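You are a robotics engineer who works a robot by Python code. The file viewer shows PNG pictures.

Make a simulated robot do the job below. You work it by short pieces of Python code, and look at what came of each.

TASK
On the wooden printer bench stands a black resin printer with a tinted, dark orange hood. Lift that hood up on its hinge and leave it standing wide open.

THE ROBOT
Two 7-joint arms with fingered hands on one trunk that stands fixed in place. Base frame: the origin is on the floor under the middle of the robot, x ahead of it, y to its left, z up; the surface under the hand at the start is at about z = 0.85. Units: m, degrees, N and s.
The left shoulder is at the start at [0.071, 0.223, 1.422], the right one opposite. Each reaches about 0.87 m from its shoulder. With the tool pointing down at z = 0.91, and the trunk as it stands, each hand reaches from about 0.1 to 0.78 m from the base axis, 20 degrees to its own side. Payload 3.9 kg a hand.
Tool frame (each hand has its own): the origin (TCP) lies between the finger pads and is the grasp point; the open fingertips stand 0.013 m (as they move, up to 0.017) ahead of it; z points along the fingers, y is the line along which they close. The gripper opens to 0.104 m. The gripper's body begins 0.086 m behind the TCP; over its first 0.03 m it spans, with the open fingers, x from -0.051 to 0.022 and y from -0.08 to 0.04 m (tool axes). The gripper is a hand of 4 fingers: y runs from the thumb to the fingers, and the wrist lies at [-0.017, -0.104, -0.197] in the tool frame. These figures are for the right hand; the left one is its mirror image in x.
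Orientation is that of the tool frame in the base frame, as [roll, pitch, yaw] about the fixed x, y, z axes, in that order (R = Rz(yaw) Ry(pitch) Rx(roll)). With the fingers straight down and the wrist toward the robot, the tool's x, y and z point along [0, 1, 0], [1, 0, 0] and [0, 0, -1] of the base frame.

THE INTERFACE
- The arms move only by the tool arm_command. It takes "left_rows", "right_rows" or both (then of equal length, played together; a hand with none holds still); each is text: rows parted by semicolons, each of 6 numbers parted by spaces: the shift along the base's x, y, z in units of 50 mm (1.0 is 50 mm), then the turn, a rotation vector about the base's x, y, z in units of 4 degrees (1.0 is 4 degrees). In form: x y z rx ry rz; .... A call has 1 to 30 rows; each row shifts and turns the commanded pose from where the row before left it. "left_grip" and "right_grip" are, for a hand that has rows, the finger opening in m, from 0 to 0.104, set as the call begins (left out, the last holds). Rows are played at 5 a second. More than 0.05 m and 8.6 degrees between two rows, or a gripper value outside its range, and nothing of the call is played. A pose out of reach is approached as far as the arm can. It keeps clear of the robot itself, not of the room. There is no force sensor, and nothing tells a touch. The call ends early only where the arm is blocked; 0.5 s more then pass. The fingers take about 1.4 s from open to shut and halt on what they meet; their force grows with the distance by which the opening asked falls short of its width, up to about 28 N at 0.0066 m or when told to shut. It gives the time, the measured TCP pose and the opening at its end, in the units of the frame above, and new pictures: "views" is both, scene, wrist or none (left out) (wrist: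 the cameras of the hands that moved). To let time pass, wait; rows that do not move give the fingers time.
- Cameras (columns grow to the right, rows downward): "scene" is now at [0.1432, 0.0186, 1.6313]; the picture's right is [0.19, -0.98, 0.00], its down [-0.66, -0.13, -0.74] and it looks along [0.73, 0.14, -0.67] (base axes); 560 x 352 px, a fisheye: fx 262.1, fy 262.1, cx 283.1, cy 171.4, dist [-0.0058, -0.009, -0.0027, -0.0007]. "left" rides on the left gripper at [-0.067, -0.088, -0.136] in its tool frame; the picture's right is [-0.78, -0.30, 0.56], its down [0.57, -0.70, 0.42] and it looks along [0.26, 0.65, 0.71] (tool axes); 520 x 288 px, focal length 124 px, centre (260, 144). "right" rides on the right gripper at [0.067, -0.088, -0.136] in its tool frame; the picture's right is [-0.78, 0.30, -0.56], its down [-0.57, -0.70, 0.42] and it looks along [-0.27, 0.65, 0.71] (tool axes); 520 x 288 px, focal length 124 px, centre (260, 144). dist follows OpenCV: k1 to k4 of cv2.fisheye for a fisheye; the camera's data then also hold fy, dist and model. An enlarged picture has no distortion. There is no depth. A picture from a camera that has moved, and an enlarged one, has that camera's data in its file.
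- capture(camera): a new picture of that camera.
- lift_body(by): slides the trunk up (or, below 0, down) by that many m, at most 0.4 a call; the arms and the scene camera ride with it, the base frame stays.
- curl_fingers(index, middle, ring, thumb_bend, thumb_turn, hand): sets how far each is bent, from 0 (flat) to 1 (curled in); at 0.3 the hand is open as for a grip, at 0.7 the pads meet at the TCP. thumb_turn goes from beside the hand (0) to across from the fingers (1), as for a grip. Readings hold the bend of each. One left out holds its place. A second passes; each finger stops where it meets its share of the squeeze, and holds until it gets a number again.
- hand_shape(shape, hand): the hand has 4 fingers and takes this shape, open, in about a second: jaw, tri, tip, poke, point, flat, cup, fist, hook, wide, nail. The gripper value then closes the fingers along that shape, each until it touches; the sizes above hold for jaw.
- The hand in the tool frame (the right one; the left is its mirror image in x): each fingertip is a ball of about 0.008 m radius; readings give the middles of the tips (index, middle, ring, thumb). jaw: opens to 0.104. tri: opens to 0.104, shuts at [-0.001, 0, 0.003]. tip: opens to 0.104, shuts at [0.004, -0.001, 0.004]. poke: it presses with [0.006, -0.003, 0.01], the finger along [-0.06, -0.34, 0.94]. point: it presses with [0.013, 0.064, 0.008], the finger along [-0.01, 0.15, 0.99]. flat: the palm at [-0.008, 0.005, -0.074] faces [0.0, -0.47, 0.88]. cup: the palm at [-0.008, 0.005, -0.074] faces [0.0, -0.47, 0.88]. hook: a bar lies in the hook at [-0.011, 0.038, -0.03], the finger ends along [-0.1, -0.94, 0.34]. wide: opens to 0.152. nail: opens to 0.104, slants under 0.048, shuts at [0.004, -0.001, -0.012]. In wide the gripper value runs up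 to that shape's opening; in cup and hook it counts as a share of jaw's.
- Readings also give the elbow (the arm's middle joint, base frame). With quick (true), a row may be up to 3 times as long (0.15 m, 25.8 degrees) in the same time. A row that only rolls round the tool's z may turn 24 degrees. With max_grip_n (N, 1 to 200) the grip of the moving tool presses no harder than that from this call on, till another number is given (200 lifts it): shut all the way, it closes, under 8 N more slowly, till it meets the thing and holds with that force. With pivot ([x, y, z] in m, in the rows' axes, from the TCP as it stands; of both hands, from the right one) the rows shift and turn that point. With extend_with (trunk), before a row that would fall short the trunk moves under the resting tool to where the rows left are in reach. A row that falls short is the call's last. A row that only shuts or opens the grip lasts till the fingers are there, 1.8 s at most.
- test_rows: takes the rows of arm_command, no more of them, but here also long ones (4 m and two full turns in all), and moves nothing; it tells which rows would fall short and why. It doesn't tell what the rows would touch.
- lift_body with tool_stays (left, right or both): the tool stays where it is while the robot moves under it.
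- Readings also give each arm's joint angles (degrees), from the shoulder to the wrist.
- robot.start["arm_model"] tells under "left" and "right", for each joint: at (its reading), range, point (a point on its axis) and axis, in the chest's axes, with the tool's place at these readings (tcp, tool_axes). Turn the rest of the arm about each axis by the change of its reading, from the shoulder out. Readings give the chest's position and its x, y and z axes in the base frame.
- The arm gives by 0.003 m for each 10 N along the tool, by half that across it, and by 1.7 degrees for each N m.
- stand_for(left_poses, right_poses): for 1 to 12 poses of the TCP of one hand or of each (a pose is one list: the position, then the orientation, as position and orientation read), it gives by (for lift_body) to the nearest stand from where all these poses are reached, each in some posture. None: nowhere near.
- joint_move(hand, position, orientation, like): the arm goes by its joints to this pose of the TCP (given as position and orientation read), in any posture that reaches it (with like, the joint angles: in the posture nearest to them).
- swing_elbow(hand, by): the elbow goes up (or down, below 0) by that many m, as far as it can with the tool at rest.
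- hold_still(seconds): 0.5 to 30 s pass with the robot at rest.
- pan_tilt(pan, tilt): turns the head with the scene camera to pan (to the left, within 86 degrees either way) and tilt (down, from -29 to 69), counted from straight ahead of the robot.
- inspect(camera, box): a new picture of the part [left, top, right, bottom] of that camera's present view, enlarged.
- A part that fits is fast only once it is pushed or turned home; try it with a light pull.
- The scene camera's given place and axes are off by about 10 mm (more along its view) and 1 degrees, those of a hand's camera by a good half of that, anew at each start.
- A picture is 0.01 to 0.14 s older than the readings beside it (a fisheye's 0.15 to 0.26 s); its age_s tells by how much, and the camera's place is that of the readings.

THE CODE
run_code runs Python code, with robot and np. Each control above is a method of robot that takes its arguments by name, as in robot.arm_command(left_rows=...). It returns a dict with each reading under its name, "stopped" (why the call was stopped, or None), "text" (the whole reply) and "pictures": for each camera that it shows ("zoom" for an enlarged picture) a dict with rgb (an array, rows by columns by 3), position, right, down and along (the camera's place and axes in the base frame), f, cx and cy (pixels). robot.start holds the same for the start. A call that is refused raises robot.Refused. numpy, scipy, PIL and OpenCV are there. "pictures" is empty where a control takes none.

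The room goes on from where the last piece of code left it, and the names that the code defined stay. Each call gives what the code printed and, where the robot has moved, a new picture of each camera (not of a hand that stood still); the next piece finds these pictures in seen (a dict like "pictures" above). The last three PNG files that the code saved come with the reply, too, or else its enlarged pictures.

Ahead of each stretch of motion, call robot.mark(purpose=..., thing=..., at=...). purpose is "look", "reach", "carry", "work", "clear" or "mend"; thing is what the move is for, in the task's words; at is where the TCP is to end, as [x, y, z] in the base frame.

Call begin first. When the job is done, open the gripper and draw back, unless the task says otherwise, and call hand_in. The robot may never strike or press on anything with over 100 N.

Request:
begin()

```text
The code runs in /workdir/runs/start0.
clock: 0.0
left_position: [0.4735, 0.3401, 1.6168]
left_orientation: [180.0, 0.0, 90.1]
left_gripper_width: 0.1033
left_shape: jaw
left_bend: [0.3, 0.3, 0.3, 0.3, 0.98]
left_fingertips: [[-0.0117, 0.0587, 0.0038], [0.0111, 0.0594, 0.0036], [0.0347, 0.0603, 0.0002], [0.0006, -0.0605, 0.0006]]
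left_joint angles: [2.0, 128.0, 39.4, 94.9, 119.7, -85.7, 27.8]
left_elbow: [0.0917, 0.4414, 1.6179]
right_position: [0.5665, -0.1175, 1.6541]
right_orientation: [-180.0, 0.1, 90.0]
right_gripper_width: 0.1037
right_shape: jaw
right_bend: [0.3, 0.3, 0.3, 0.3, 0.98]
right_fingertips: [[0.013, 0.0589, 0.0032], [-0.0109, 0.0605, 0.0037], [-0.0347, 0.0588, -0.0008], [0.0003, -0.0598, 0.0008]]
right_joint angles: [111.0, 53.3, -47.9, 82.7, 81.6, -109.9, 51.6]
right_elbow: [0.312, -0.3312, 1.5976]
trunk travel left (down, up): [-0.875, 0.065]
chest position: [0.0012, -0.0001, 1.4219]
chest axes: [[1.0, -0.0002, -0.0002], [0.0002, 1.0, -0.0001], [0.0002, 0.0001, 1.0]]
head pan, tilt: [11.2, 42.1]
at 0 s; pictures: scene, right, left
```

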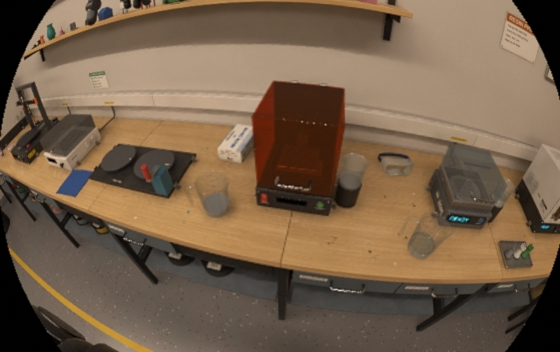

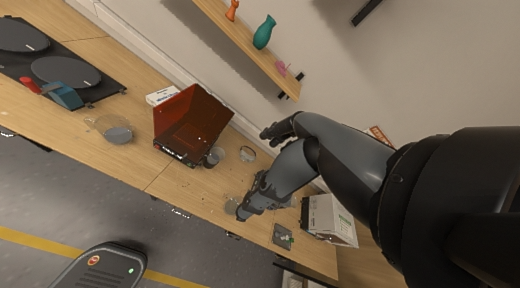

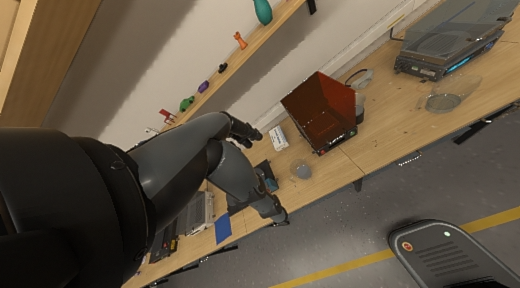

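```python
from PIL import Image
import cv2, json
print(robot.start.keys())
print(robot.start['arm_model'])
for k,v in robot.start['pictures'].items():
    print(k,{a:b for a,b in v.items() if a!='rgb'})
z=robot.inspect(camera='scene',box=[230,65,380,225])
z1=z['pictures']['zoom']
print({a:b for a,b in z1.items() if a!='rgb'}, z1['rgb'].shape)
z=robot.inspect(camera='scene',box=[255,160,335,220])
z2=z['pictures']['zoom']
print({a:b for a,b in z2.items() if a!='rgb'}, z2['rgb'].shape)
z=robot.inspect(camera='scene',box=[260,65,360,125])
z3=z['pictures']['zoom']
print({a:b for a,b in z3.items() if a!='rgb'}, z3['rgb'].shape)
```

```text
dict_keys(['stopped', 'text', 'clock', 'left_position', 'left_orientation', 'left_gripper_width', 'left_shape', 'left_bend', 'left_fingertips', 'left_joint angles', 'left_elbow', 'right_position', 'right_orientation', 'right_gripper_width', 'right_shape', 'right_bend', 'right_fingertips', 'right_joint angles', 'right_elbow', 'trunk travel left (down, up)', 'chest position', 'chest axes', 'head pan, tilt', 'pictures', 'arm_model'])
{'left': {'at': [2.02, 127.98, 39.44, 94.91, 119.71, -85.74, 27.79], 'range': [[-66.0, 170.0], [-23.0, 147.0], [-147.0, 147.0], [2.0, 144.0], [-164.0, 164.0], [-115.0, 115.0], [-172.0, 172.0]], 'point': [[0.0698, 0.1534, 0.0001], [0.0705, 0.2229, 0.0001], [0.0694, 0.2913, 0.0535], [0.0892, 0.439, 0.1937], [0.1724, 0.4107, 0.2648], [0.369, 0.3574, 0.3914], [0.4021, 0.3574, 0.3475]], 'axis': [[0.0001, -0.9553, -0.2956], [0.9994, -0.0104, 0.0339], [0.0126, -0.7882, -0.6152], [0.6604, 0.4686, -0.5867], [-0.7491, 0.4649, -0.4719], [-0.3722, -0.8847, -0.2807], [-0.6022, 0.0001, 0.7983]], 'slides': [False, False, False, False, False, False, False], 'tcp': [0.4735, 0.3406, 0.1949], 'tool_axes': [[-0.0001, 1.0, -0.0001], [1.0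, 0.0001, 0.0005], [0.0005, -0.0001, -1.0]]}, 'right': {'at': [111.04, 53.29, -47.85, 82.68, 81.57, -109.95, 51.56], 'range': [[-66.0, 170.0], [-23.0, 147.0], [-147.0, 147.0], [2.0, 144.0], [-164.0, 164.0], [-115.0, 115.0], [-172.0, 172.0]], 'point': [[0.0698, -0.1537, 0.0001], [0.0889, -0.2149, 0.0267], [0.1543, -0.2563, 0.0659], [0.3119, -0.329, 0.1743], [0.3621, -0.2658, 0.2535], [0.4612, -0.1335, 0.4272], [0.4943, -0.1335, 0.3833]], 'axis': [[-0.0001, -0.9554, 0.2954], [0.3592, -0.2757, -0.8916], [0.754, -0.4773, 0.4514], [-0.6354, -0.3555, 0.6855], [0.2614, 0.7363, 0.6242], [0.6256, -0.6217, 0.4713], [0.6017, 0.0, -0.7987]], 'slides': [False, False, False, False, False, False, False], 'tcp': [0.5656, -0.1167, 0.2306], 'tool_axes': [[0.0001, 1.0, 0.0001], [1.0, -0.0001, -0.0001], [-0.0001, 0.0001, -1.0]]}}
scene {'position': array([0.1432, 0.0186, 1.6313]), 'right': array([ 0.1948, -0.9808,  0.    ]), 'down': array([-0.6578, -0.1307, -0.7417]), 'along': array([ 0.7275,  0.1445, -0.6707]), 'f': 262.1, 'cx': 283.1, 'cy': 171.4, 'fy': 262.1, 'dist': array([-0.0058, -0.009 , -0.0027, -0.0007]), 'model': 'fisheye', 'age_s': 0.231}
right {'position': array([ 0.4774, -0.0498,  1.7883]), 'right': array([ 0.298 , -0.775 ,  0.5572]), 'down': array([-0.7018, -0.5736, -0.4224]), 'along': array([ 0.6469, -0.2652, -0.715 ]), 'f': 123.6, 'cx': 260.0, 'cy': 144.0, 'age_s': 0.031}
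left {'position': array([0.3859, 0.2726, 1.7545]), 'right': array([-0.2957, -0.7762, -0.5568]), 'down': array([-0.7011,  0.5722, -0.4255]), 'along': array([ 0.649 ,  0.2645, -0.7134]), 'f': 123.6, 'cx': 260.0, 'cy': 144.0, 'age_s': 0.052}
{'position': array([0.1432, 0.0186, 1.6313]), 'right': array([ 0.1948, -0.9808,  0.    ]), 'down': array([-0.6578, -0.1307, -0.7417]), 'along': array([ 0.7275,  0.1445, -0.6707]), 'f': 833.4, 'cx': 198.6, 'cy': 378.1, 'age_s': 0.231} (560, 560, 3)
{'position': array([0.1432, 0.0186, 1.6313]), 'right': array([ 0.1948, -0.9808,  0.    ]), 'down': array([-0.6578, -0.1307, -0.7417]), 'along': array([ 0.7275,  0.1445, -0.6707]), 'f': 1795.0, 'cx': 195.0, 'cy': 148.8, 'age_s': 0.231} (560, 560, 3)
{'position': array([0.1432, 0.0186, 1.6313]), 'right': array([ 0.1948, -0.9808,  0.    ]), 'down': array([-0.6578, -0.1307, -0.7417]), 'along': array([ 0.7275,  0.1445, -0.6707]), 'f': 1350.7, 'cx': 126.0, 'cy': 701.2, 'age_s': 0.231} (560, 560, 3)
at 0 s; pictures: 002_zoom.png, 003_zoom.png, 004_zoom.png
```

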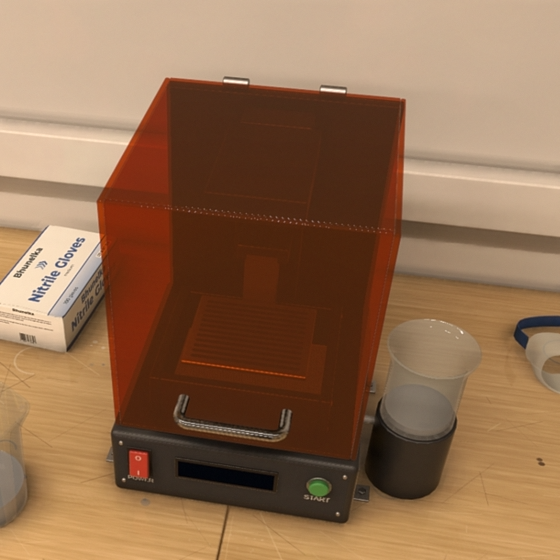

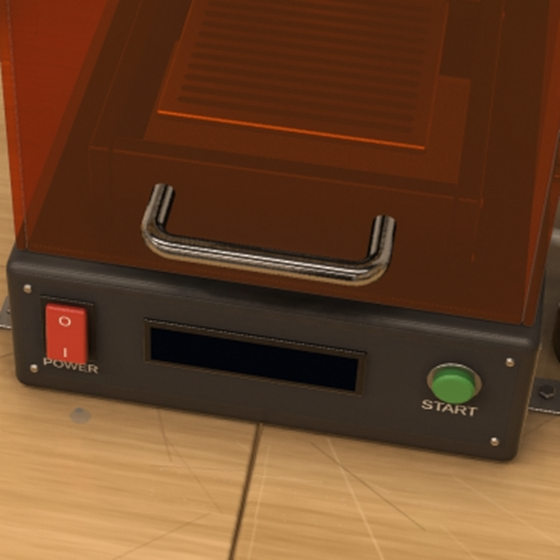

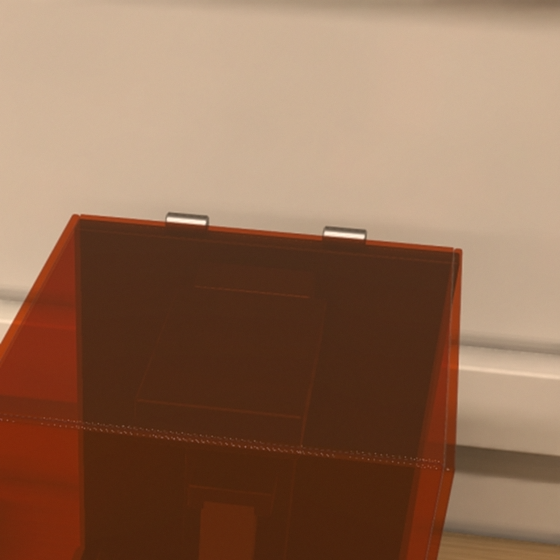

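```python
z=robot.inspect(camera='right',box=[145,75,245,175]); zr=z['pictures']['zoom']
print({a:b for a,b in zr.items() if a!='rgb'}, zr['rgb'].shape)
z=robot.inspect(camera='left',box=[272,62,372,162]); zl=z['pictures']['zoom']
print({a:b for a,b in zl.items() if a!='rgb'}, zl['rgb'].shape)
```

```text
{'position': array([ 0.4774, -0.0498,  1.7883]), 'right': array([ 0.298 , -0.775 ,  0.5572]), 'down': array([-0.7018, -0.5736, -0.4224]), 'along': array([ 0.6469, -0.2652, -0.715 ]), 'f': 355.9, 'cx': 447.2, 'cy': 198.7, 'age_s': 0.031} (288, 520, 3)
{'position': array([0.3859, 0.2726, 1.7545]), 'right': array([-0.2957, -0.7762, -0.5568]), 'down': array([-0.7011,  0.5722, -0.4255]), 'along': array([ 0.649 ,  0.2645, -0.7134]), 'f': 355.9, 'cx': 81.4, 'cy': 236.2, 'age_s': 0.052} (288, 520, 3)
at 0 s; pictures: 005_zoom.png, 006_zoom.png
```

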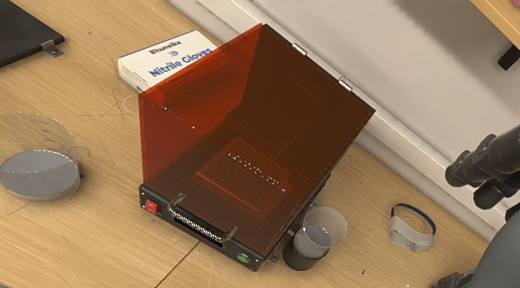

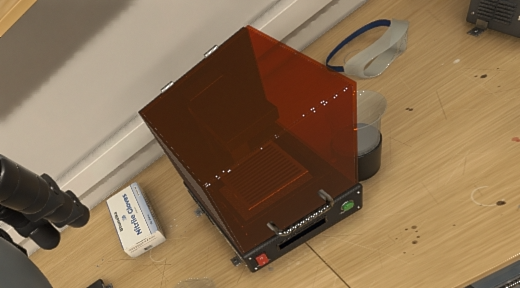

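```python
z=robot.inspect(camera='right',box=[150,80,240,170]); 
def up(p,name,box=None,s=3):
    im=Image.fromarray(p['rgb'])
    if box: im=im.crop(box)
    im=im.resize((im.width*s,im.height*s),Image.LANCZOS); im.save(name)
zrb=robot.inspect(camera='right',box=[148,130,214,172])['pictures']['zoom']
zlb=robot.inspect(camera='left',box=[300,120,366,162])['pictures']['zoom']
up(zr,'a.png',(110,0,400,288),3)
up(zl,'b.png',(110,0,400,288),3)
up(z1,'c.png',None,2)
```

```text
at 0 s; pictures: a.png, b.png, c.png
```

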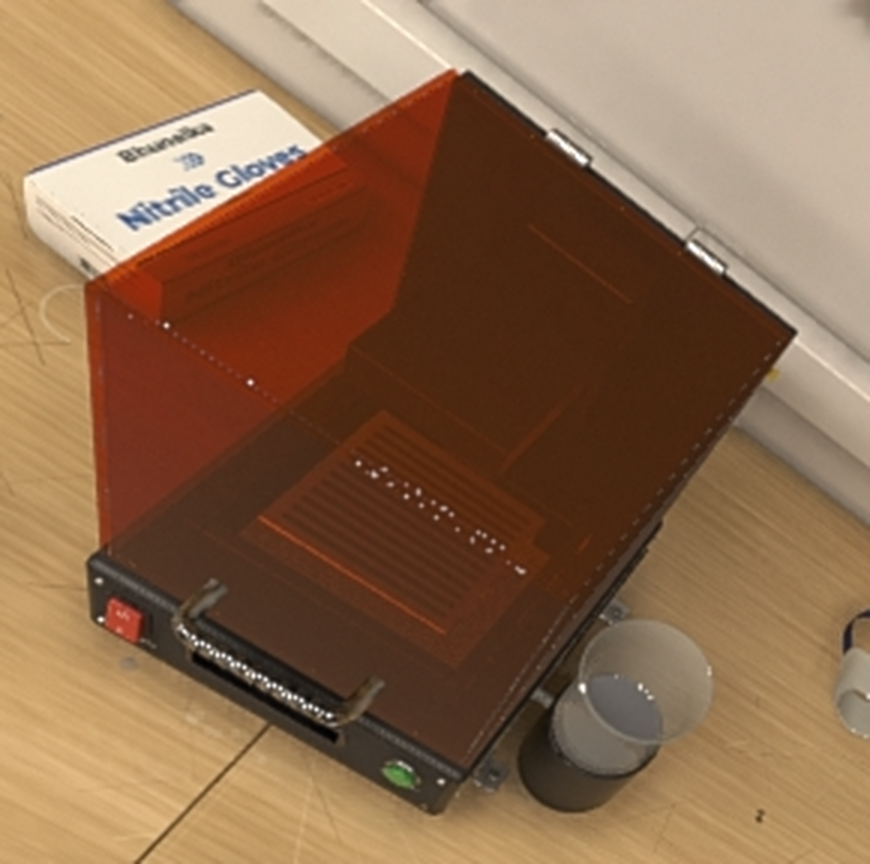

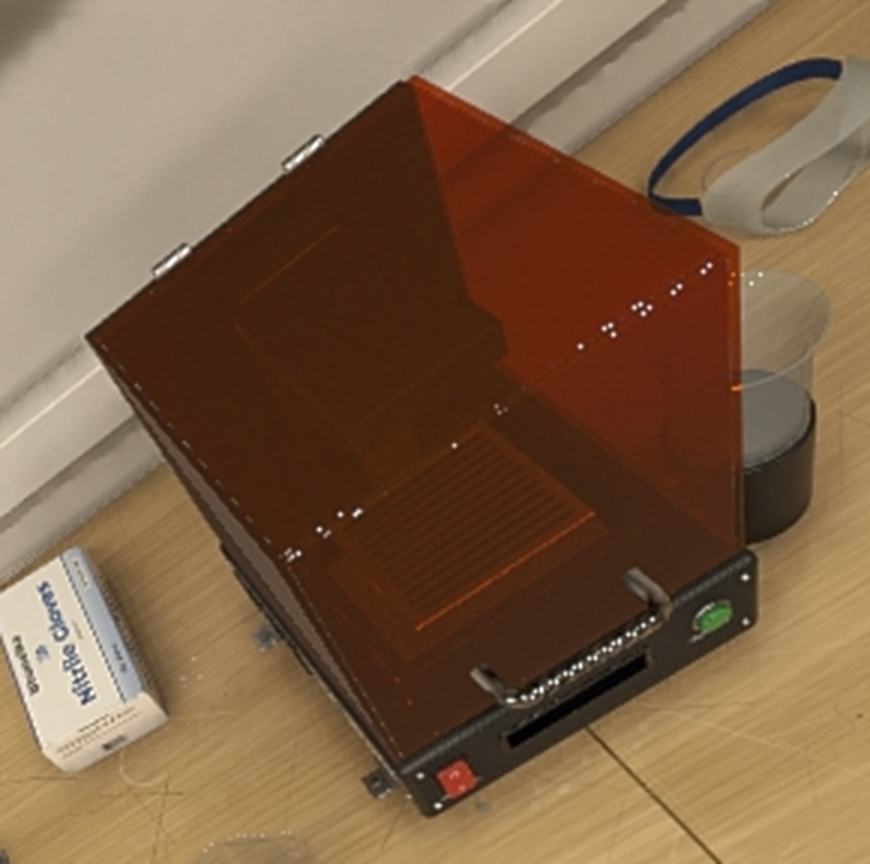

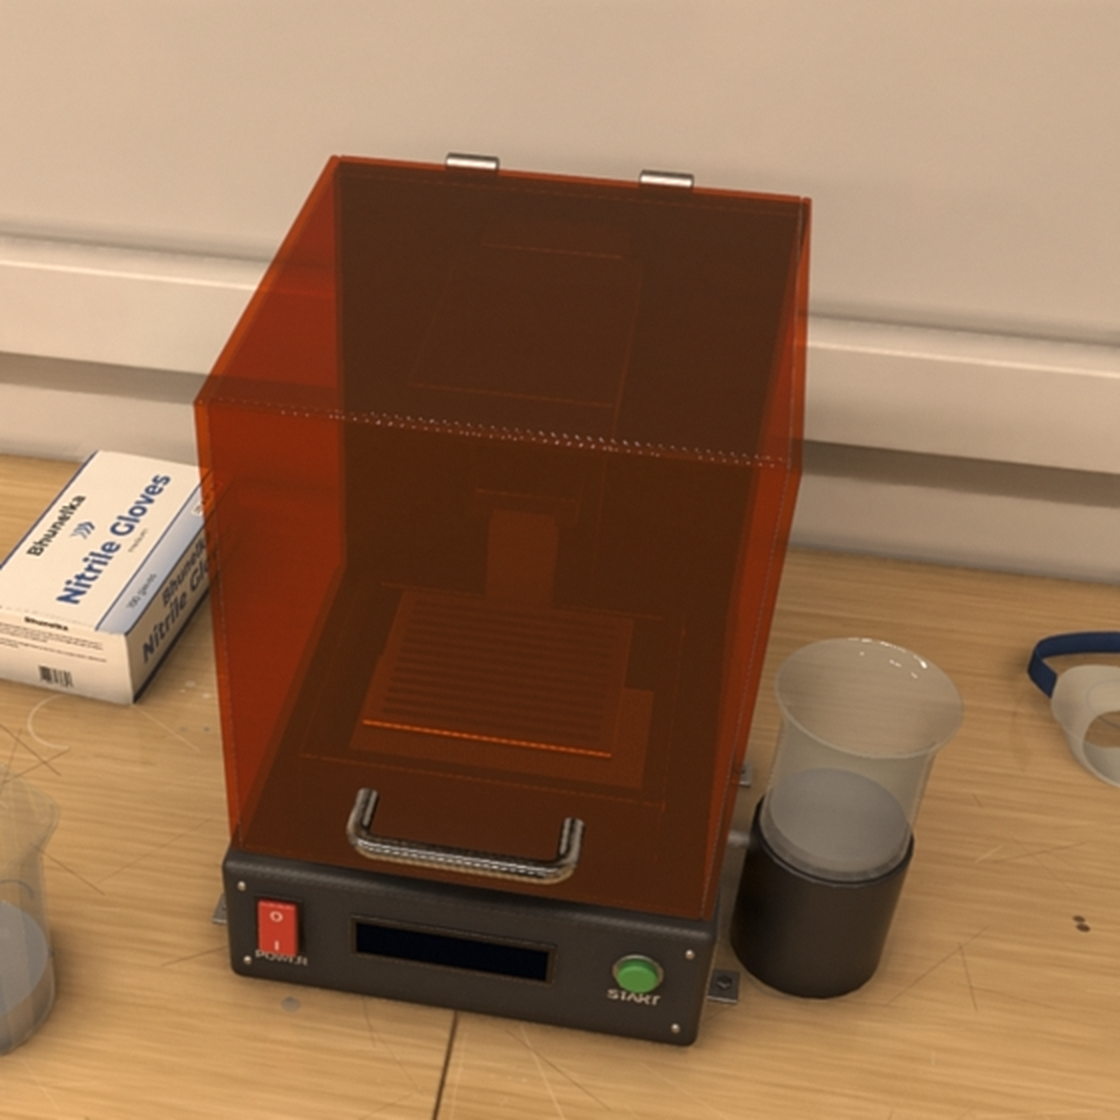

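```python
def ray(p,u,v):
    d=p['along']+p['right']*(u-p['cx'])/p['f']+p['down']*(v-p['cy'])/p['f']
    return np.array(p['position']),d/np.linalg.norm(d)
def tri(rs):
    A=np.zeros((3,3));b=np.zeros(3)
    for o,d in rs:
        M=np.eye(3)-np.outer(d,d);A+=M;b+=M@o
    x=np.linalg.solve(A,b)
    return x,[np.linalg.norm(np.cross(x-o,d)) for o,d in rs]
def proj(p,X):
    d=np.array(X)-p['position']
    return np.array([p['cx']+p['f']*(d@p['right'])/(d@p['along']),p['cy']+p['f']*(d@p['down'])/(d@p['along'])])
F={
'hingeL':((472,161),(568,149),(171,261)),
'hingeR':((667,179),(706,256),(303,152)),
'TRL':((334,157),(455,70),(88,337)),
'TRR':((810,199),(797,331),(414,76)),
'TFL':((197,403),(86,285),None),
'TFR':((802,468),None,(739,246)),
'postL':((368,795),(214,586),(480,672)),
'postR':((574,823),(375,685),(633,577)),
'start':((638,975),(399,773),(713,616)),
'power':((278,928),(124,619),(456,779)),
'sTL':((241,886),(99,581),(420,776)),
'sTR':((690,954),(441,781),(745,577)),
'sBR':((675,1028),None,(745,622)),
'sBL':((247,959),(102,618),(438,806)),
'barL':((358,845),(183,632),(512,700)),
'barR':((565,874),(342,720),(662,612)),
'BFL':((232,846),(101,548),None),
'BFR':((712,918),(463,765),(743,547)),
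}
def obs(k):
    c,a,b=F[k];r=[]
    if c: r.append((0,z1,(c[0]+.5)/2-.5,(c[1]+.5)/2-.5))
    if a: r.append((1,zr,(a[0]+.5)/3-.5+110,(a[1]+.5)/3-.5))
    if b: r.append((2,zl,(b[0]+.5)/3-.5+110,(b[1]+.5)/3-.5))
    return r
np.set_printoptions(precision=4,suppress=True,linewidth=160)
P={}
for k in F:
    x,e=tri([ray(p,u,v) for _,p,u,v in obs(k)]);P[k]=x
    print(k,x,np.round(e,4))
```

```text
hingeL [1.0353 0.1536 1.2596] [0.0009 0.0026 0.0021]
hingeR [1.0356 0.0479 1.2592] [0.002  0.0034 0.0016]
TRL [1.0285 0.2287 1.2591] [0.0022 0.0033 0.0029]
TRR [ 1.0304 -0.0284  1.257 ] [0.0024 0.0062 0.0038]
TFL [0.7757 0.2378 1.2472] [0.0017 0.0017]
TFR [ 0.7647 -0.0315  1.2529] [0.0009 0.0009]
postL [0.7591 0.1571 1.0396] [0.0043 0.0069 0.0042]
postR [0.7575 0.0496 1.0402] [0.0035 0.0058 0.0037]
start [0.7466 0.0081 0.9476] [0.0059 0.0084 0.0054]
power [0.746  0.2056 0.9425] [0.0054 0.0078 0.0056]
sTL [0.7513 0.2258 0.9667] [0.0055 0.0072 0.0058]
sTR [ 0.7506 -0.0177  0.9653] [0.0054 0.0077 0.0052]
sBR [ 0.75   -0.0209  0.8998] [0.0036 0.0036]
sBL [0.7503 0.226  0.9076] [0.0059 0.0081 0.0062]
barL [0.7305 0.1538 1.0318] [0.0048 0.004  0.005 ]
barR [0.7315 0.0509 1.0295] [0.0039 0.0064 0.0037]
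BFL [0.7749 0.2429 0.966 ] [0.004 0.004]
BFR [ 0.7608 -0.0248  0.9843] [0.0061 0.009  0.0049]
at 0 s; pictures: none, as the robot has not moved
```

```python
from scipy.optimize import least_squares
from scipy.spatial.transform import Rotation as Rot
def adj(p,c):
    R=Rot.from_rotvec(c[3:]).as_matrix()
    q=dict(p);q['position']=p['position']+c[:3]
    for k in('right','down','along'): q[k]=R@p[k]
    return q
# model: origin = middle of the hood's front face at z=0, yaw
names='x0 y0 yaw w dep zt zb hx hy hz py pz so bx sy sz1 sz0'.split()
x0=np.array([0.76,0.103,0,0.133,0.27,1.255,0.985,0.275,0.053,1.26,0.054,1.04,0.033,-0.01,0.122,0.966,0.905])
def model(v):
    m=dict(zip(names,v));R=Rot.from_euler('z',m['yaw']).as_matrix();o=np.array([m['x0'],m['y0'],0])
    L={'hingeL':(m['hx'],m['hy'],m['hz']),'hingeR':(m['hx'],-m['hy'],m['hz']),
    'TRL':(m['dep'],m['w'],m['zt']),'TRR':(m['dep'],-m['w'],m['zt']),'TFL':(0,m['w'],m['zt']),'TFR':(0,-m['w'],m['zt']),
    'postL':(0,m['py'],m['pz']),'postR':(0,-m['py'],m['pz']),
    'barL':(-m['so']+0.003,m['py']-0.003,m['pz']),'barR':(-m['so']+0.003,-m['py']+0.003,m['pz']),
    'sTL':(m['bx'],m['sy'],m['sz1']),'sTR':(m['bx'],-m['sy'],m['sz1']),'sBL':(m['bx'],m['sy'],m['sz0']),'sBR':(m['bx'],-m['sy'],m['sz0']),
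    'BFL':(0,m['w'],m['zb']),'BFR':(0,-m['w'],m['zb'])}
    return {k:o+R@np.array(x) for k,x in L.items()}
def res(v):
    M=model(v[:len(names)]);C=v[len(names):].reshape(3,6);r=[]
    for k in M:
        for i,p,u,vv in obs(k):
            s=(1.0 if i==0 else 0.7)*(2 if k[:3] in('bar','BFL','BFR','TRL','TRR') else 1)
            r+=list((proj(adj(p,C[i]),M[k])-[u,vv])/s)
    for i in range(3):
        s=1 if i==0 else .6
        r+=list(C[i,:3]/(0.007*s))+list(C[i,3:]/np.radians(0.7*s))
    return np.array(r)
sol=least_squares(res,np.r_[x0,np.zeros(18)],loss='soft_l1')
cov=np.linalg.inv(sol.jac.T@sol.jac)
for n,a,s in zip(names,sol.x,np.sqrt(np.diag(cov))): print(n,round(a,4),round(s,4))
C=sol.x[len(names):].reshape(3,6);print(C[:,:3],np.degrees(C[:,3:]));print(np.round(res(sol.x),1))
M=model(sol.x[:len(names)])
for k in M: print(k,M[k])
za=robot.inspect(camera='scene',box=[200,0,440,150])['pictures']['zoom']
zb=robot.inspect(camera='right',box=[180,0,340,130])['pictures']['zoom']
zc=robot.inspect(camera='left',box=[200,0,360,130])['pictures']['zoom']
```

```text
x0 0.7778 0.0097
y0 0.0962 0.004
yaw -0.0005 0.0054
w 0.133 0.003
dep 0.2764 0.0064
zt 1.2409 0.012
zb 0.9589 0.0186
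hx 0.2841 0.0072
hy 0.0547 0.0013
hz 1.2415 0.0126
py 0.0556 0.0014
pz 1.0113 0.0173
so 0.0368 0.0018
bx -0.009 0.0018
sy 0.1259 0.0029
sz1 0.937 0.0197
sz0 0.8735 0.0213
[[ 0.0057  0.0012 -0.006 ]
 [-0.0029 -0.0014  0.0017]
 [ 0.0008  0.001   0.0001]] [[-0.6998  0.0493 -0.1868]
 [-1.2386 -0.4086  0.0678]
 [ 0.1593 -0.2001  0.1023]]
[ 0.1  0.1  0.3 -0.8  0.3 -0.4 -0.3 -0.   0.2  0.7  0.3  0.2 -0.1 -0.4 -0.1 -0.6 -0.1  0.2 -0.2 -0.  -0.8  1.5 -0.5 -0.4  0.2 -1.2 -1.1  0.4 -0.5  0.5  0.
  0.3 -0.5  1.   1.5  0.  -0.3 -0.3  0.5  2.   1.  -1.1 -1.2 -0.7  0.3 -0.8 -0.8 -1.4  0.7  0.6 -0.9 -0.5 -1.1 -0.3  0.4 -0.4  0.5 -0.3  0.2 -0.2  0.2  0.4
  0.1  0.   0.2  0.3 -0.2  0.2  0.3  0.2 -0.1  0.2  0.   0.4  0.3 -0.3  0.1 -0.3  0.  -0.2 -0.4  0.7 -0.6 -0.3  0.3  0.7  0.2 -0.   0.8  0.2 -0.9 -1.   0.1
 -0.3 -0.7 -0.3  0.4 -2.9 -1.   0.2  0.2  0.2  0.   0.4 -0.5  0.2]
hingeL [1.062  0.1507 1.2415]
hingeR [1.0619 0.0413 1.2415]
TRL [1.0543 0.229  1.2409]
TRR [ 1.0542 -0.037   1.2409]
TFL [0.7779 0.2291 1.2409]
TFR [ 0.7777 -0.0368  1.2409]
postL [0.7778 0.1518 1.0113]
postR [0.7778 0.0405 1.0113]
barL [0.7441 0.1488 1.0113]
barR [0.744  0.0435 1.0113]
sTL [0.7688 0.2221 0.937 ]
sTR [ 0.7687 -0.0298  0.937 ]
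sBL [0.7688 0.2221 0.8735]
sBR [ 0.7687 -0.0298  0.8735]
BFL [0.7779 0.2291 0.9589]
BFR [ 0.7777 -0.0368  0.9589]
at 0 s; pictures: 010_zoom.png, 011_zoom.png, 012_zoom.png
```

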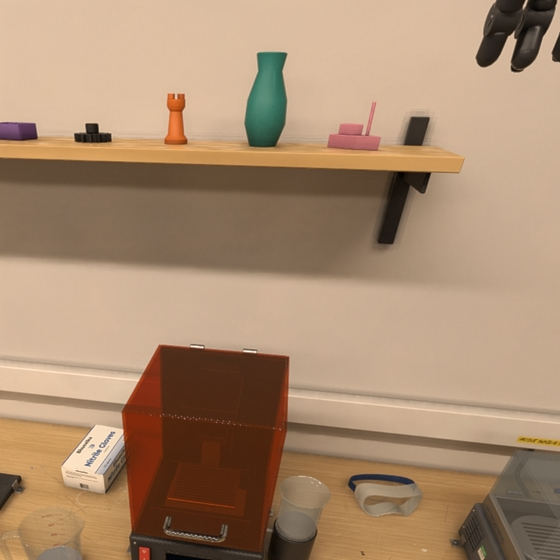

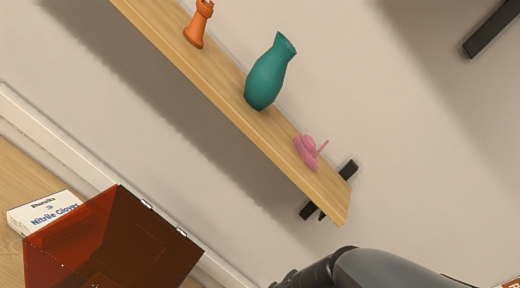

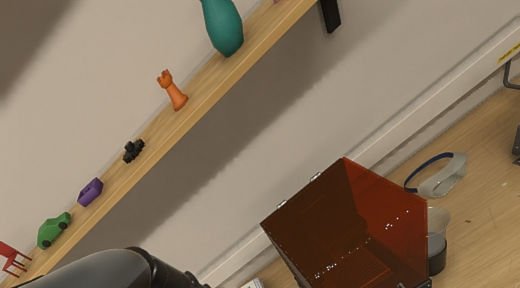

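```python
F['drop']=((290,1003),(127,663),(482,806))
F['spot']=((1082,922),(760,816),None)
extra={'drop':obs('drop'),'spot':obs('spot'),
'start':obs('start'),'power':obs('power'),
'rookbase':[(0,za,176,140),(1,zb,194,40),(2,zc,180,103)],
'corner':[(0,za,464,157),(1,zb,345,226)],
'brbot':[(0,za,386,243),(1,zb,303,216),(2,zc,334,30)],
'vasetop':[(0,za,272,54),(1,zb,286,41)],
'gear':[(0,za,92,132),(2,zc,133,150)]}
ek=list(extra)
e0=np.concatenate([tri([ray(p,u,v) for _,p,u,v in extra[k]])[0] for k in ek])
n0=len(names)+18
def res2(v):
    r=list(res(v[:n0]));C=v[len(names):n0].reshape(3,6);E=v[n0:].reshape(-1,3)
    for k,X in zip(ek,E):
        for i,p,u,vv in extra[k]:
            r+=list((proj(adj(p,C[i]),X)-[u,vv])/1.0)
    r+=[(E[0,2]-0.85)/0.005,(E[1,2]-E[0,2])/0.001]
    return np.array(r)
sol=least_squares(res2,np.r_[sol.x[:n0],e0],loss='soft_l1')
cov=np.linalg.inv(sol.jac.T@sol.jac)
for n,a,s in zip(names,sol.x,np.sqrt(np.diag(cov))): print(n,round(a,4),round(s,4))
C=sol.x[len(names):n0].reshape(3,6);print(C[:,:3],np.degrees(C[:,3:]));print(np.round(res2(sol.x),1))
M=model(sol.x[:len(names)])
for k,X in zip(ek,sol.x[n0:].reshape(-1,3)): print(k,X)
def fray(p,u,v):
    K=np.array([[p['f'],0,p['cx']],[0,p['fy'],p['cy']],[0,0,1]])
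    q=cv2.fisheye.undistortPoints(np.array([[[u,v]]],float),K,np.array(p['dist']))[0,0]
    d=p['along']+p['right']*q[0]+p['down']*q[1];return p['position'],d/np.linalg.norm(d)
sc=adj(robot.start['pictures']['scene'],C[0])
for nm,(u,v) in {'edge':(281,266),'edgeL':(180,243),'beaker':(217,208),'back':(400,152),'beakerR':(421,248)}.items():
    o,d=fray(sc,u,v);print(nm,o+d*(0.85-o[2])/d[2])
```

```text
x0 0.7792 0.0054
y0 0.0957 0.0039
yaw -0.0008 0.0053
w 0.1332 0.0012
dep 0.2769 0.0036
zt 1.2393 0.004
zb 0.9563 0.0058
hx 0.2857 0.0038
hy 0.0548 0.0007
hz 1.239 0.0045
py 0.0558 0.0007
pz 1.0089 0.0054
so 0.0368 0.0017
bx -0.0088 0.0017
sy 0.1263 0.001
sz1 0.9341 0.0056
sz0 0.8703 0.006
[[ 0.0072  0.0006 -0.0059]
 [-0.0021 -0.0016  0.0016]
 [ 0.      0.0014 -0.    ]] [[-0.706   0.1721 -0.1811]
 [-1.2859 -0.3904  0.0452]
 [ 0.1631 -0.2571  0.0746]]
[ 0.2 -0.1  0.4 -0.6  0.4 -0.1  0.  -0.2  0.3  0.8  0.3  0.6 -0.1 -0.7 -0.2 -0.5  0.   0.3 -0.  -0.3 -0.9  1.5 -0.5 -0.3  0.  -1.2 -1.2  0.5 -0.3  0.6 -0.3
  0.3 -0.5  1.1  1.3  0.  -0.3 -0.3  0.5  2.1  0.9 -1.  -1.2 -0.7  0.3 -0.7 -0.9 -1.4  0.7  0.5 -0.8 -0.5 -1.1 -0.3  0.4 -0.5  0.6 -0.3  0.1 -0.3  0.3  0.3
  0.2  0.1  0.2  0.2 -0.3  0.2  0.3  0.2 -0.2  0.2  0.1  0.4  0.4 -0.2  0.1 -0.3  0.  -0.2 -0.4  0.7 -0.6 -0.3  0.2  0.7  0.2 -0.   1.   0.1 -0.8 -1.   0.2
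 -0.3 -0.5 -0.4  0.4 -3.1 -0.9  0.1  0.   0.3 -0.   0.4 -0.6  0.2 -0.  -0.1  0.2 -0.2  0.3  0.5 -0.1  0.1  0.3  0.  -0.2 -0.1  0.4  0.4  0.   0.2 -0.1 -0.
  0.1  0.   0.1  0.   0.4  0.9 -0.  -1.6  0.4 -0.2  0.8  0.2 -1.2 -1.1 -0.7  0.4  0.   0.9 -0.5 -1.4 -1.  -0.4  0.4  0.8 -0.2  0.2 -0.  -0.4  0.   0. ]
drop [0.7594 0.1942 0.8502]
spot [ 0.9215 -0.2755  0.8502]
start [ 0.7662 -0.0042  0.9152]
power [0.7655 0.2009 0.9083]
rookbase [1.1774 0.2199 1.5632]
corner [ 1.0571 -0.237   1.5617]
brbot [ 1.2918 -0.2071  1.3988]
vasetop [1.1739 0.0677 1.6744]
gear [1.1564 0.3707 1.5731]
edge [0.5365 0.0925 0.85  ]
edgeL [0.537  0.4614 0.85  ]
beaker [0.7255 0.3842 0.85  ]
back [ 1.2566 -0.3952  0.85  ]
beakerR [ 0.6761 -0.4081  0.85  ]
at 0 s; pictures: none, as the robot has not moved
```

```python
def Rp(p,yaw=0):
    p=np.radians(p)
    R=np.array([[0,1,0],[np.sin(p),0,np.cos(p)],[np.cos(p),0,-np.sin(p)]]).T
    return Rot.from_euler('z',yaw,degrees=True)*Rot.from_matrix(R)
def rows_from(cur,poses):
    out=[];p0,R0=cur
    for p,R in poses:
        d=(np.array(p)-p0)/0.05;r=np.degrees((R*R0.inv()).as_rotvec())/4
        out.append(' '.join('%.4f'%a for a in np.r_[d,r]));p0,R0=np.array(p),R
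    return '; '.join(out)
def pose_of(r,h='left'):
    return np.array(r[h+'_position']),Rot.from_euler('xyz',r[h+'_orientation'],degrees=True)
cur=pose_of(robot.start)
H=np.array([1.065,0.0957,1.239]);B=np.array([0.7424,0.0957,1.009])
def bar_at(th): return H+Rot.from_euler('y',th,degrees=True).apply(B-H)
G=np.array([0.011,0,-0.005])
def tcp_at(th,p,yaw=0):
    R=Rp(p,yaw);return bar_at(th)-R.apply(G),R
for p0 in (10,15,20,25):
    g=tcp_at(0,p0);pre=(g[0]-g[1].apply([0,0,0.08]),g[1])
    poses=[pre,g]+[tcp_at(th,p0+(38-p0)*th/100) for th in range(10,111,10)]
    t=robot.test_rows(left_rows=rows_from(cur,poses));print(p0,t['text'])
    s=robot.stand_for(left_poses=[list(q[0])+list(q[1].as_euler('xyz',degrees=True)) for q in poses[1:-1]]);print(s['text'])
```

```text
10 left hand would fall short: row 2, 3, 13 (row 2: joint 4, 7 at its end (1 is at the shoulder); short by 0.052 m and 1.0 degrees; no clear posture reaches the last pose from here; with extend_with the robot looks for a place from which the rows are in reach)
left fingertips at the last pose, as now bent (base frame): [[1.004, 0.073, 1.661], [1.006, 0.096, 1.661], [1.003, 0.12, 1.663], [0.925, 0.085, 1.572]]
by: None
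15 left hand would fall short: row 1, 2, 3, 4, 5, 6, 7, 8, 9, 10, 11, 12, 13 (row 1: joint 1, 2 at its end (1 is at the shoulder); short by 0.256 m and 29.0 degrees; no clear posture reaches the last pose from here; with extend_with the robot looks for a place from which the rows are in reach)
left fingertips at the last pose, as now bent (base frame): [[1.004, 0.073, 1.661], [1.005, 0.096, 1.661], [1.002, 0.12, 1.664], [0.925, 0.085, 1.571]]
by: None
20 left hand would fall short: row 2, 13 (row 2: joint 4, 7 at its end (1 is at the shoulder); short by 0.01 m and 0.0 degrees; no clear posture reaches the last pose from here; with extend_with the robot looks for a place from which the rows are in reach)
left fingertips at the last pose, as now bent (base frame): [[1.003, 0.073, 1.661], [1.005, 0.096, 1.661], [1.002, 0.12, 1.664], [0.926, 0.085, 1.571]]
by: None
25 left hand would fall short: row 13 (row 13: the arm is stretched; short by 0.058 m and 1.0 degrees; no clear posture reaches the last pose from here; with extend_with the robot looks for a place from which the rows are in reach)
left fingertips at the last pose, as now bent (base frame): [[1.003, 0.073, 1.662], [1.005, 0.096, 1.662], [1.002, 0.12, 1.664], [0.926, 0.085, 1.571]]
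by: None
at 0 s; pictures: scene
```

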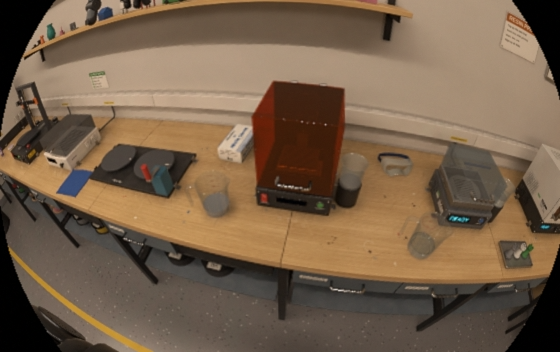

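```python
am=robot.start['arm_model']['left']
at=np.array(am['at']);pts=np.array(am['point']);axs=np.array(am['axis']);axs/=np.linalg.norm(axs,axis=1)[:,None]
rng=np.array(am['range']);tcp0=np.array(am['tcp']);TA=Rot.from_matrix(np.array(am['tool_axes']).T)
chest0=np.array(robot.start['chest position'])
def fk(q,dz=0):
    R=np.eye(3);t=np.zeros(3);J=[];A=[]
    for i in range(7):
        J.append(R@pts[i]+t);A.append(R@axs[i])
        Ri=Rot.from_rotvec(axs[i]*np.radians(q[i]-at[i])).as_matrix()
        t=t+R@(pts[i]-Ri@pts[i]);R=R@Ri
    c=chest0+[0,0,dz]
    return R@tcp0+t+c,Rot.from_matrix(R)*TA,np.array(J)+c,np.array(A)
def ik(pose,q0,dz=0,w=0.0003):
    def f(q):
        p,R,_,_=fk(q,dz)
        return np.r_[(p-pose[0])*10,(R*pose[1].inv()).as_rotvec()*2,(q-q0)*w]
    s=least_squares(f,np.clip(q0,rng[:,0]+1,rng[:,1]-1),bounds=(rng[:,0],rng[:,1]))
    p,R,J,_=fk(s.x,dz)
    return s.x,np.linalg.norm(p-pose[0]),J
print(fk(at)[2])
rs=np.random.RandomState(0)
for dz,p0 in((0,25),(-0.1,15)):
    g=tcp_at(0,p0);print('dz',dz,'p',p0)
    for i in range(12):
        q,e,J=ik(g,rng[:,0]+rs.rand(7)*(rng[:,1]-rng[:,0]),dz,1e-5)
        if e<0.002: print(np.round(q),round(e,4),J[3])
```

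```text
[[0.071  0.1533 1.422 ]
 [0.0717 0.2228 1.422 ]
 [0.0706 0.2912 1.4754]
 [0.0904 0.4389 1.6156]
 [0.1736 0.4106 1.6867]
 [0.3702 0.3573 1.8133]
 [0.4033 0.3573 1.7694]]
dz 0 p 25
[ 37. -17.  22.  27.  -6.  44. -18.] 0.0 [0.2518 0.128  1.2083]
[  51.    9. -111.   18.  -48.  -63.  166.] 0.0 [0.2988 0.2103 1.2304]
[ 30.  -2. -23.  42.  52.  42. -38.] 0.0 [0.2388 0.183  1.1834]
[ 47. -20.  68.  18. -50.  52. -12.] 0.0 [0.2751 0.1224 1.2306]
[  40.    5.  -38.   17. -123.  -53.  166.] 0.0 [0.281  0.2061 1.2132]
[  66.  -16.  141.   42.   54.  -67. -168.] 0.0 [0.3123 0.1195 1.2753]
[  51.    9. -114.   19.  -45.  -64.  166.] 0.0 [0.3001 0.2106 1.2318]
dz -0.1 p 15
[ 22.  -7. -13.  61.  34.  36. -37.] 0.0 [0.2045 0.1718 1.0662]
[ 23.  -0. -22.  64.  50.  38. -45.] 0.0 [0.2105 0.2006 1.0652]
[ 22.  -3. -17.  62.  43.  37. -41.] 0.0 [0.207  0.1869 1.0649]
[ 23.  -1. -21.  63.  48.  38. -44.] 0.0 [0.2096 0.1975 1.065 ]
[ 41.  24. -63.  67. 102.  62. -54.] 0.0 [0.284  0.2892 1.1265]
[ 48.  23. -81.  43. -74. -67. 152.] 0.0 [0.3047 0.2781 1.1454]
at 0 s; pictures: none, as the robot has not moved
```

```python
from scipy.spatial.transform import Slerp
def interp(a,b,n,ease=False):
    s=Slerp([0,1],Rot.concatenate([a[1],b[1]]));ts=np.linspace(0,1,n+1)[1:]
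    if ease: ts=ts*ts*(3-2*ts)
    return [(a[0]+(b[0]-a[0])*t,s(t)) for t in ts]
def trace(poses,q,dz=0,every=1):
    for i,ps in enumerate(poses):
        q,e,J=ik(ps,q,dz)
        if i%every==every-1: print(i,np.round(q),round(e,4),'elbow',J[3],'wrist',J[5])
    return q
p0=25
g=tcp_at(0,p0);pre=(g[0]-g[1].apply([0,0,0.08]),g[1])
q=trace(interp(cur,pre,20),at,every=2)
q=trace(interp(pre,g,3),q)
arc=[tcp_at(th,p0+(38-p0)*th/100) for th in range(5,101,5)]
trace(arc,q,every=2)
print('other');trace(arc,np.array([30,-2,-23,42,52,42,-38.]),every=2)
for p0 in (25,28,30):
    g=tcp_at(0,p0);pre=(g[0]-g[1].apply([0,0,0.08]),g[1])
    poses=interp(cur,pre,15)+[g]+[tcp_at(th,p0+(38-p0)*th/100) for th in range(10,101,10)]
    print(robot.test_rows(left_rows=rows_from(cur,poses))['text'])
```

```text
1 [  4. 118.  37. 112. 107. -77.  39.] 0.0 elbow [0.0915 0.4704 1.5731] wrist [0.3676 0.3312 1.7427]
3 [  1. 110.  34. 126.  91. -69.  50.] 0.0 elbow [0.0955 0.488  1.5386] wrist [0.3677 0.3056 1.6696]
5 [ -5. 109.  28. 135.  70. -58.  63.] 0.0 elbow [0.0973 0.493  1.5255] wrist [0.3697 0.2801 1.5944]
7 [-16. 116.  21. 138.  42. -46.  87.] 0.0 elbow [0.1072 0.4807 1.5498] wrist [0.3739 0.2546 1.5173]
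9 [-37. 129.  25. 133.   9. -45. 120.] 0.0 elbow [0.1511 0.4508 1.579 ] wrist [0.3803 0.229  1.4384]
11 [-55. 143.  30. 125.  -8. -55. 142.] 0.0 elbow [0.2175 0.4112 1.5766] wrist [0.3892 0.2035 1.3582]
13 [-66. 147.  34. 119. -19. -57. 149.] 0.0268 elbow [0.2431 0.404  1.5517] wrist [0.3961 0.2071 1.3119]
15 [-66. 147.  32. 116. -26. -51. 155.] 0.08 elbow [0.2426 0.405  1.5509] wrist [0.3983 0.2246 1.3011]
17 [-66. 147.  30. 114. -32. -47. 158.] 0.1373 elbow [0.2423 0.4055 1.5505] wrist [0.3985 0.2351 1.2946]
19 [-66. 147.  29. 113. -36. -45. 161.] 0.1969 elbow [0.2421 0.4059 1.5503] wrist [0.3975 0.2419 1.2901]
0 [-66. 147.  30. 111. -36. -42. 161.] 0.2156 elbow [0.2422 0.4057 1.5504] wrist [0.4077 0.2465 1.2935]
1 [-66. 147.  30. 110. -36. -40. 162.] 0.2352 elbow [0.2423 0.4056 1.5505] wrist [0.417  0.2509 1.297 ]
2 [-66. 147.  31. 108. -36. -38. 163.] 0.2555 elbow [0.2424 0.4055 1.5506] wrist [0.4253 0.2551 1.3003]
1 [-66. 147.  32. 110. -34. -42. 160.] 0.1982 elbow [0.2427 0.4048 1.551 ] wrist [0.4192 0.2407 1.3047]
3 [-66. 147.  35. 112. -31. -46. 157.] 0.1469 elbow [0.2432 0.4039 1.5518] wrist [0.4162 0.2233 1.3142]
5 [-66. 147.  39. 114. -27. -50. 152.] 0.1038 elbow [0.2438 0.4024 1.553 ] wrist [0.4178 0.2032 1.3311]
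7 [-66. 147.  44. 114. -22. -53. 147.] 0.0708 elbow [0.2445 0.4004 1.5549] wrist [0.4261 0.182  1.3578]
9 [-66. 147.  51. 112. -15. -53. 140.] 0.0489 elbow [0.2452 0.3981 1.5574] wrist [0.4427 0.1635 1.3966]
11 [-66. 147.  58. 108.  -8. -49. 133.] 0.0395 elbow [0.2455 0.3957 1.5603] wrist [0.4665 0.1538 1.4464]
13 [-66. 147.  64. 101.  -2. -42. 126.] 0.0453 elbow [0.2454 0.3938 1.563 ] wrist [0.4934 0.1585 1.5007]
15 [-66. 147.  69.  94.   3. -34. 120.] 0.0683 elbow [0.2452 0.3926 1.5649] wrist [0.517  0.1761 1.5483]
17 [-66. 147.  71.  88.   5. -27. 117.] 0.1075 elbow [0.245  0.3919 1.566 ] wrist [0.5339 0.1984 1.5827]
19 [-66. 147.  72.  82.   5. -22. 117.] 0.159 elbow [0.2449 0.3916 1.5665] wrist [0.5448 0.2189 1.6041]
other
1 [ 12.  -9. -12.  76.  48.  21. -55.] 0.0 elbow [0.156  0.1695 1.1482] wrist [0.4894 0.1015 1.0598]
3 [  3. -23.  -3.  96.  55.   1. -78.] 0.0004 elbow [0.1146 0.1079 1.1583] wrist [0.4651 0.1018 1.1279]
5 [ 11.  12. -26.  90. -84. -29.  96.] 0.0001 elbow [0.1574 0.2659 1.1469] wrist [0.4525 0.1015 1.2026]
7 [ 15.  12. -27.  99. -61. -35.  72.] 0.0 elbow [0.1761 0.2635 1.1527] wrist [0.452  0.1015 1.2763]
9 [ 24.  14. -27. 104. -44. -44.  58.] 0.0 elbow [0.2191 0.2667 1.1726] wrist [0.4636 0.1015 1.3493]
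11 [ 35.  14. -25. 103. -32. -51.  50.] 0.0 elbow [0.2688 0.2619 1.2058] wrist [0.4869 0.1015 1.4194]
13 [ 47.  15. -22.  96. -22. -55.  45.] 0.0 elbow [0.3148 0.2517 1.2516] wrist [0.5214 0.1015 1.4844]
15 [ 59.  15. -20.  84. -15. -55.  42.] 0.0 elbow [0.3511 0.2376 1.3077] wrist [0.5659 0.1015 1.5426]
17 [ 73.  15. -19.  65. -10. -49.  41.] 0.0 elbow [0.3749 0.2169 1.3748] wrist [0.619  0.1015 1.5924]
19 [ 94.  13. -22.  28.  -4. -34.  43.] 0.0 elbow [0.3766 0.1704 1.4765] wrist [0.6793 0.1015 1.6323]
every row is in reach
left fingertips at the last pose, as now bent (base frame): [[0.938, 0.074, 1.639], [0.939, 0.097, 1.639], [0.936, 0.121, 1.641], [0.863, 0.086, 1.546]]
every row is in reach
left fingertips at the last pose, as now bent (base frame): [[0.937, 0.074, 1.638], [0.939, 0.097, 1.638], [0.936, 0.121, 1.641], [0.862, 0.086, 1.545]]
every row is in reach
left fingertips at the last pose, as now bent (base frame): [[0.938, 0.074, 1.639], [0.939, 0.097, 1.639], [0.936, 0.121, 1.641], [0.863, 0.086, 1.546]]
at 0 s; pictures: scene
```

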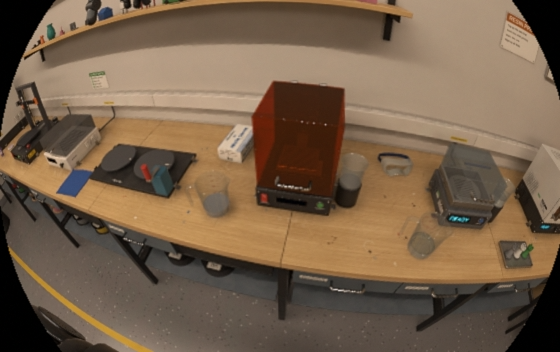

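```python
p0=25
arc=[tcp_at(th,p0+(38-p0)*th/100) for th in range(0,101,5)]
g=arc[0];pre=(g[0]-g[1].apply([0,0,0.08]),g[1])
q=trace(arc[::-1][4:],np.array([70,40,-45,65,15,-49,41.]),every=2)
qpre=trace(interp(g,pre,3),q)
for t in np.linspace(0,1,11):
    p,R,J,_=fk(at+(qpre-at)*t);print(round(t,1),p,'z',R.apply([0,0,1]),'y',R.apply([0,1,0]),'el',J[3])
```

```text
1 [ 60.  35. -39.  93. -10. -58.  64.] 0.0 elbow [0.3434 0.3226 1.3364] wrist [0.5424 0.1015 1.5145]
3 [ 49.  36. -40. 102. -19. -59.  69.] 0.0 elbow [0.3131 0.3431 1.2937] wrist [0.5028 0.1015 1.4526]
5 [ 40.  37. -43. 106. -31. -57.  76.] 0.0 elbow [0.279  0.3563 1.258 ] wrist [0.4738 0.1015 1.3849]
7 [ 32.  37. -46. 104. -44. -54.  86.] 0.0 elbow [0.2477 0.3627 1.2321] wrist [0.4563 0.1015 1.3131]
9 [ 28.  36. -50.  97. -57. -52. 100.] 0.0 elbow [0.2287 0.3622 1.217 ] wrist [0.4507 0.1015 1.2393]
11 [ 28.  34. -54.  85. -69. -52. 115.] 0.0 elbow [0.2279 0.3522 1.21  ] wrist [0.4573 0.1015 1.1656]
13 [ 31.  29. -59.  68. -79. -53. 131.] 0.0 elbow [0.2438 0.3264 1.2073] wrist [0.4758 0.1015 1.0941]
15 [ 38.  19. -65.  42. -86. -56. 150.] 0.0 elbow [0.2716 0.2712 1.21  ] wrist [0.5057 0.1015 1.0268]
0 [ 38.  17. -67.  36. -88. -58. 154.] 0.0 elbow [0.2714 0.2578 1.2071] wrist [0.5005 0.1015 1.0066]
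1 [ 34.  22. -66.  48. -87. -59. 147.] 0.0 elbow [0.2546 0.2876 1.2005] wrist [0.4763 0.1015 1.0178]
2 [ 30.  26. -65.  58. -85. -60. 141.] 0.0 elbow [0.2381 0.31   1.1962] wrist [0.4522 0.1015 1.0291]
0.0 [0.4747 0.3405 1.6168] z [ 0.0005 -0.0001 -1.    ] y [1.     0.0001 0.0005] el [0.0904 0.4389 1.6156]
0.1 [0.5078 0.4836 1.5904] z [ 0.1254 -0.0447 -0.9911] y [0.9041 0.4164 0.0956] el [0.0929 0.4714 1.5714]
0.2 [0.5187 0.6096 1.5301] z [ 0.2006 -0.0032 -0.9797] y [0.6784 0.7219 0.1366] el [0.1002 0.4946 1.5219]
0.3 [0.5191 0.7019 1.4487] z [ 0.2119  0.1016 -0.972 ] y [0.4271 0.8849 0.1856] el [0.1119 0.5072 1.4692]
0.4 [0.523  0.7527 1.3614] z [ 0.1777  0.2432 -0.9536] y [0.24   0.929  0.2817] el [0.1277 0.5086 1.4158]
0.5 [0.5425 0.7591 1.2795] z [ 0.1474  0.399  -0.905 ] y [0.1652 0.8922 0.4202] el [0.1466 0.4986 1.3641]
0.6 [0.5829 0.7187 1.2081] z [ 0.1818  0.5407 -0.8213] y [0.2001 0.7974 0.5693] el [0.1674 0.4776 1.3164]
0.7 [0.6382 0.6275 1.1479] z [ 0.3196  0.6206 -0.716 ] y [0.3008 0.6501 0.6978] el [0.1885 0.4466 1.2745]
0.8 [0.6896 0.4835 1.0992] z [ 0.5452  0.5763 -0.6088] y [0.4048 0.4549 0.7932] el [0.2083 0.4071 1.24  ]
0.9 [0.71   0.2948 1.0634] z [ 0.7791  0.3639 -0.5105] y [0.4566 0.2287 0.8598] el [0.2253 0.3608 1.2137]
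1.0 [0.6744 0.0847 1.0407] z [ 0.9063 -0.     -0.4226] y [0.4226 0.     0.9063] el [0.2381 0.31   1.1962]
at 0 s; pictures: none, as the robot has not moved
```

```python
p0=25
g=tcp_at(0,p0);pre=(g[0]-g[1].apply([0,0,0.07]),g[1])
ok=[]
for n in (20,22,24):
    path=interp(cur,pre,n,ease=True)
    poses=path+[g]+[tcp_at(th,p0+(45-p0)*min(th/80,1)) for th in (20,40,60,80,92)]
    t=robot.test_rows(left_rows=rows_from(cur,poses))['text'];print(n,t.splitlines()[0]);ok.append(t.startswith('every'))
def show(r):
    for k in ('stopped','clock','left_position','left_orientation','left_gripper_width','left_bend','left_fingertips','left_joint angles','left_elbow','chest position'): print(k,r.get(k))
if all(ok):
    path=interp(cur,pre,22,ease=True)
    robot.mark(purpose='reach',thing='handle of the printer hood',at=[float(a) for a in g[0]])
    r=robot.arm_command(left_rows=rows_from(cur,path),left_grip=0.048)
    show(r);cmd=pre;print(pre[0])
```

```text
20 every row is in reach
22 every row is in reach
24 every row is in reach
stopped None
clock 5.3
left_position [0.6839, 0.0844, 1.0364]
left_orientation [115.0, -0.1, 89.9]
left_gripper_width 0.0477
left_bend [0.52, 0.52, 0.51, 0.52, 1.0]
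left_fingertips [[-0.0108, 0.0311, 0.0039], [0.0114, 0.0317, 0.0032], [0.0324, 0.0323, -0.0004], [0.0005, -0.0317, 0.0033]]
left_joint angles [30.9, 23.9, -63.3, 54.2, -87.5, -58.4, 143.3]
left_elbow [0.2404, 0.3001, 1.1955]
chest position [0.0013, -0.0004, 1.4221]
[0.6835 0.0847 1.0365]
at 5 s; pictures: scene, left
```

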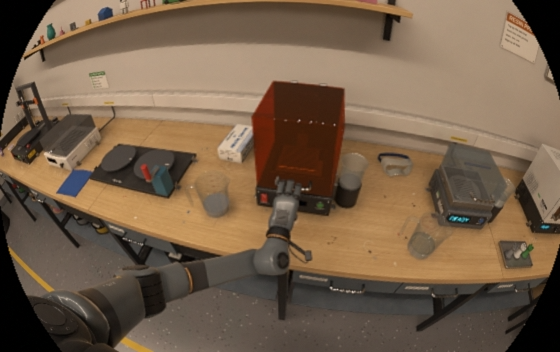

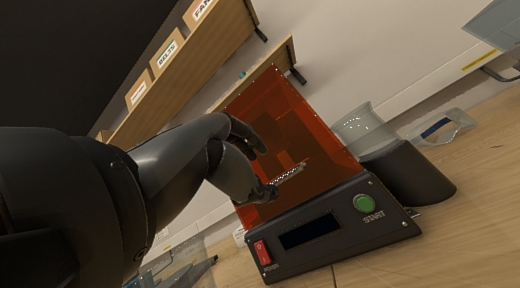

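```python
r1=r
w1=robot.inspect(camera='left',box=[215,110,345,215])['pictures']['zoom']
w2=robot.inspect(camera='left',box=[220,150,430,288])['pictures']['zoom']
w3=robot.inspect(camera='left',box=[200,25,330,125])['pictures']['zoom']
s1=robot.inspect(camera='scene',box=[250,150,340,240])['pictures']['zoom']
rr1=robot.inspect(camera='right',box=[148,130,214,185])['pictures']['zoom']
def mark_pts(p,pts_,name,s=2):
    im=cv2.resize(np.ascontiguousarray(p['rgb']),None,fx=s,fy=s,interpolation=cv2.INTER_CUBIC)
    for X in pts_:
        u=(proj(p,X)+.5)*s-.5
        if np.all(np.abs(u)<5000): cv2.circle(im,(int(round(u[0])),int(round(u[1]))),3,(0,255,255),1)
    Image.fromarray(im).save(name)
mark_pts(adj(w1,C[2]),M.values(),'a.png');mark_pts(adj(w2,C[2]),M.values(),'b.png');mark_pts(adj(w3,C[2]),M.values(),'c.png')
print({a:b for a,b in w1.items() if a!='rgb'})
```

```text
{'position': array([0.5215, 0.0172, 1.0154]), 'right': array([ 0.3795, -0.7756, -0.5044]), 'down': array([ 0.0894,  0.5733, -0.8144]), 'along': array([0.9208, 0.264 , 0.287 ]), 'f': 339.0, 'cx': 205.1, 'cy': 93.3, 'age_s': 0.046}
at 5 s; pictures: a.png, b.png, c.png
```

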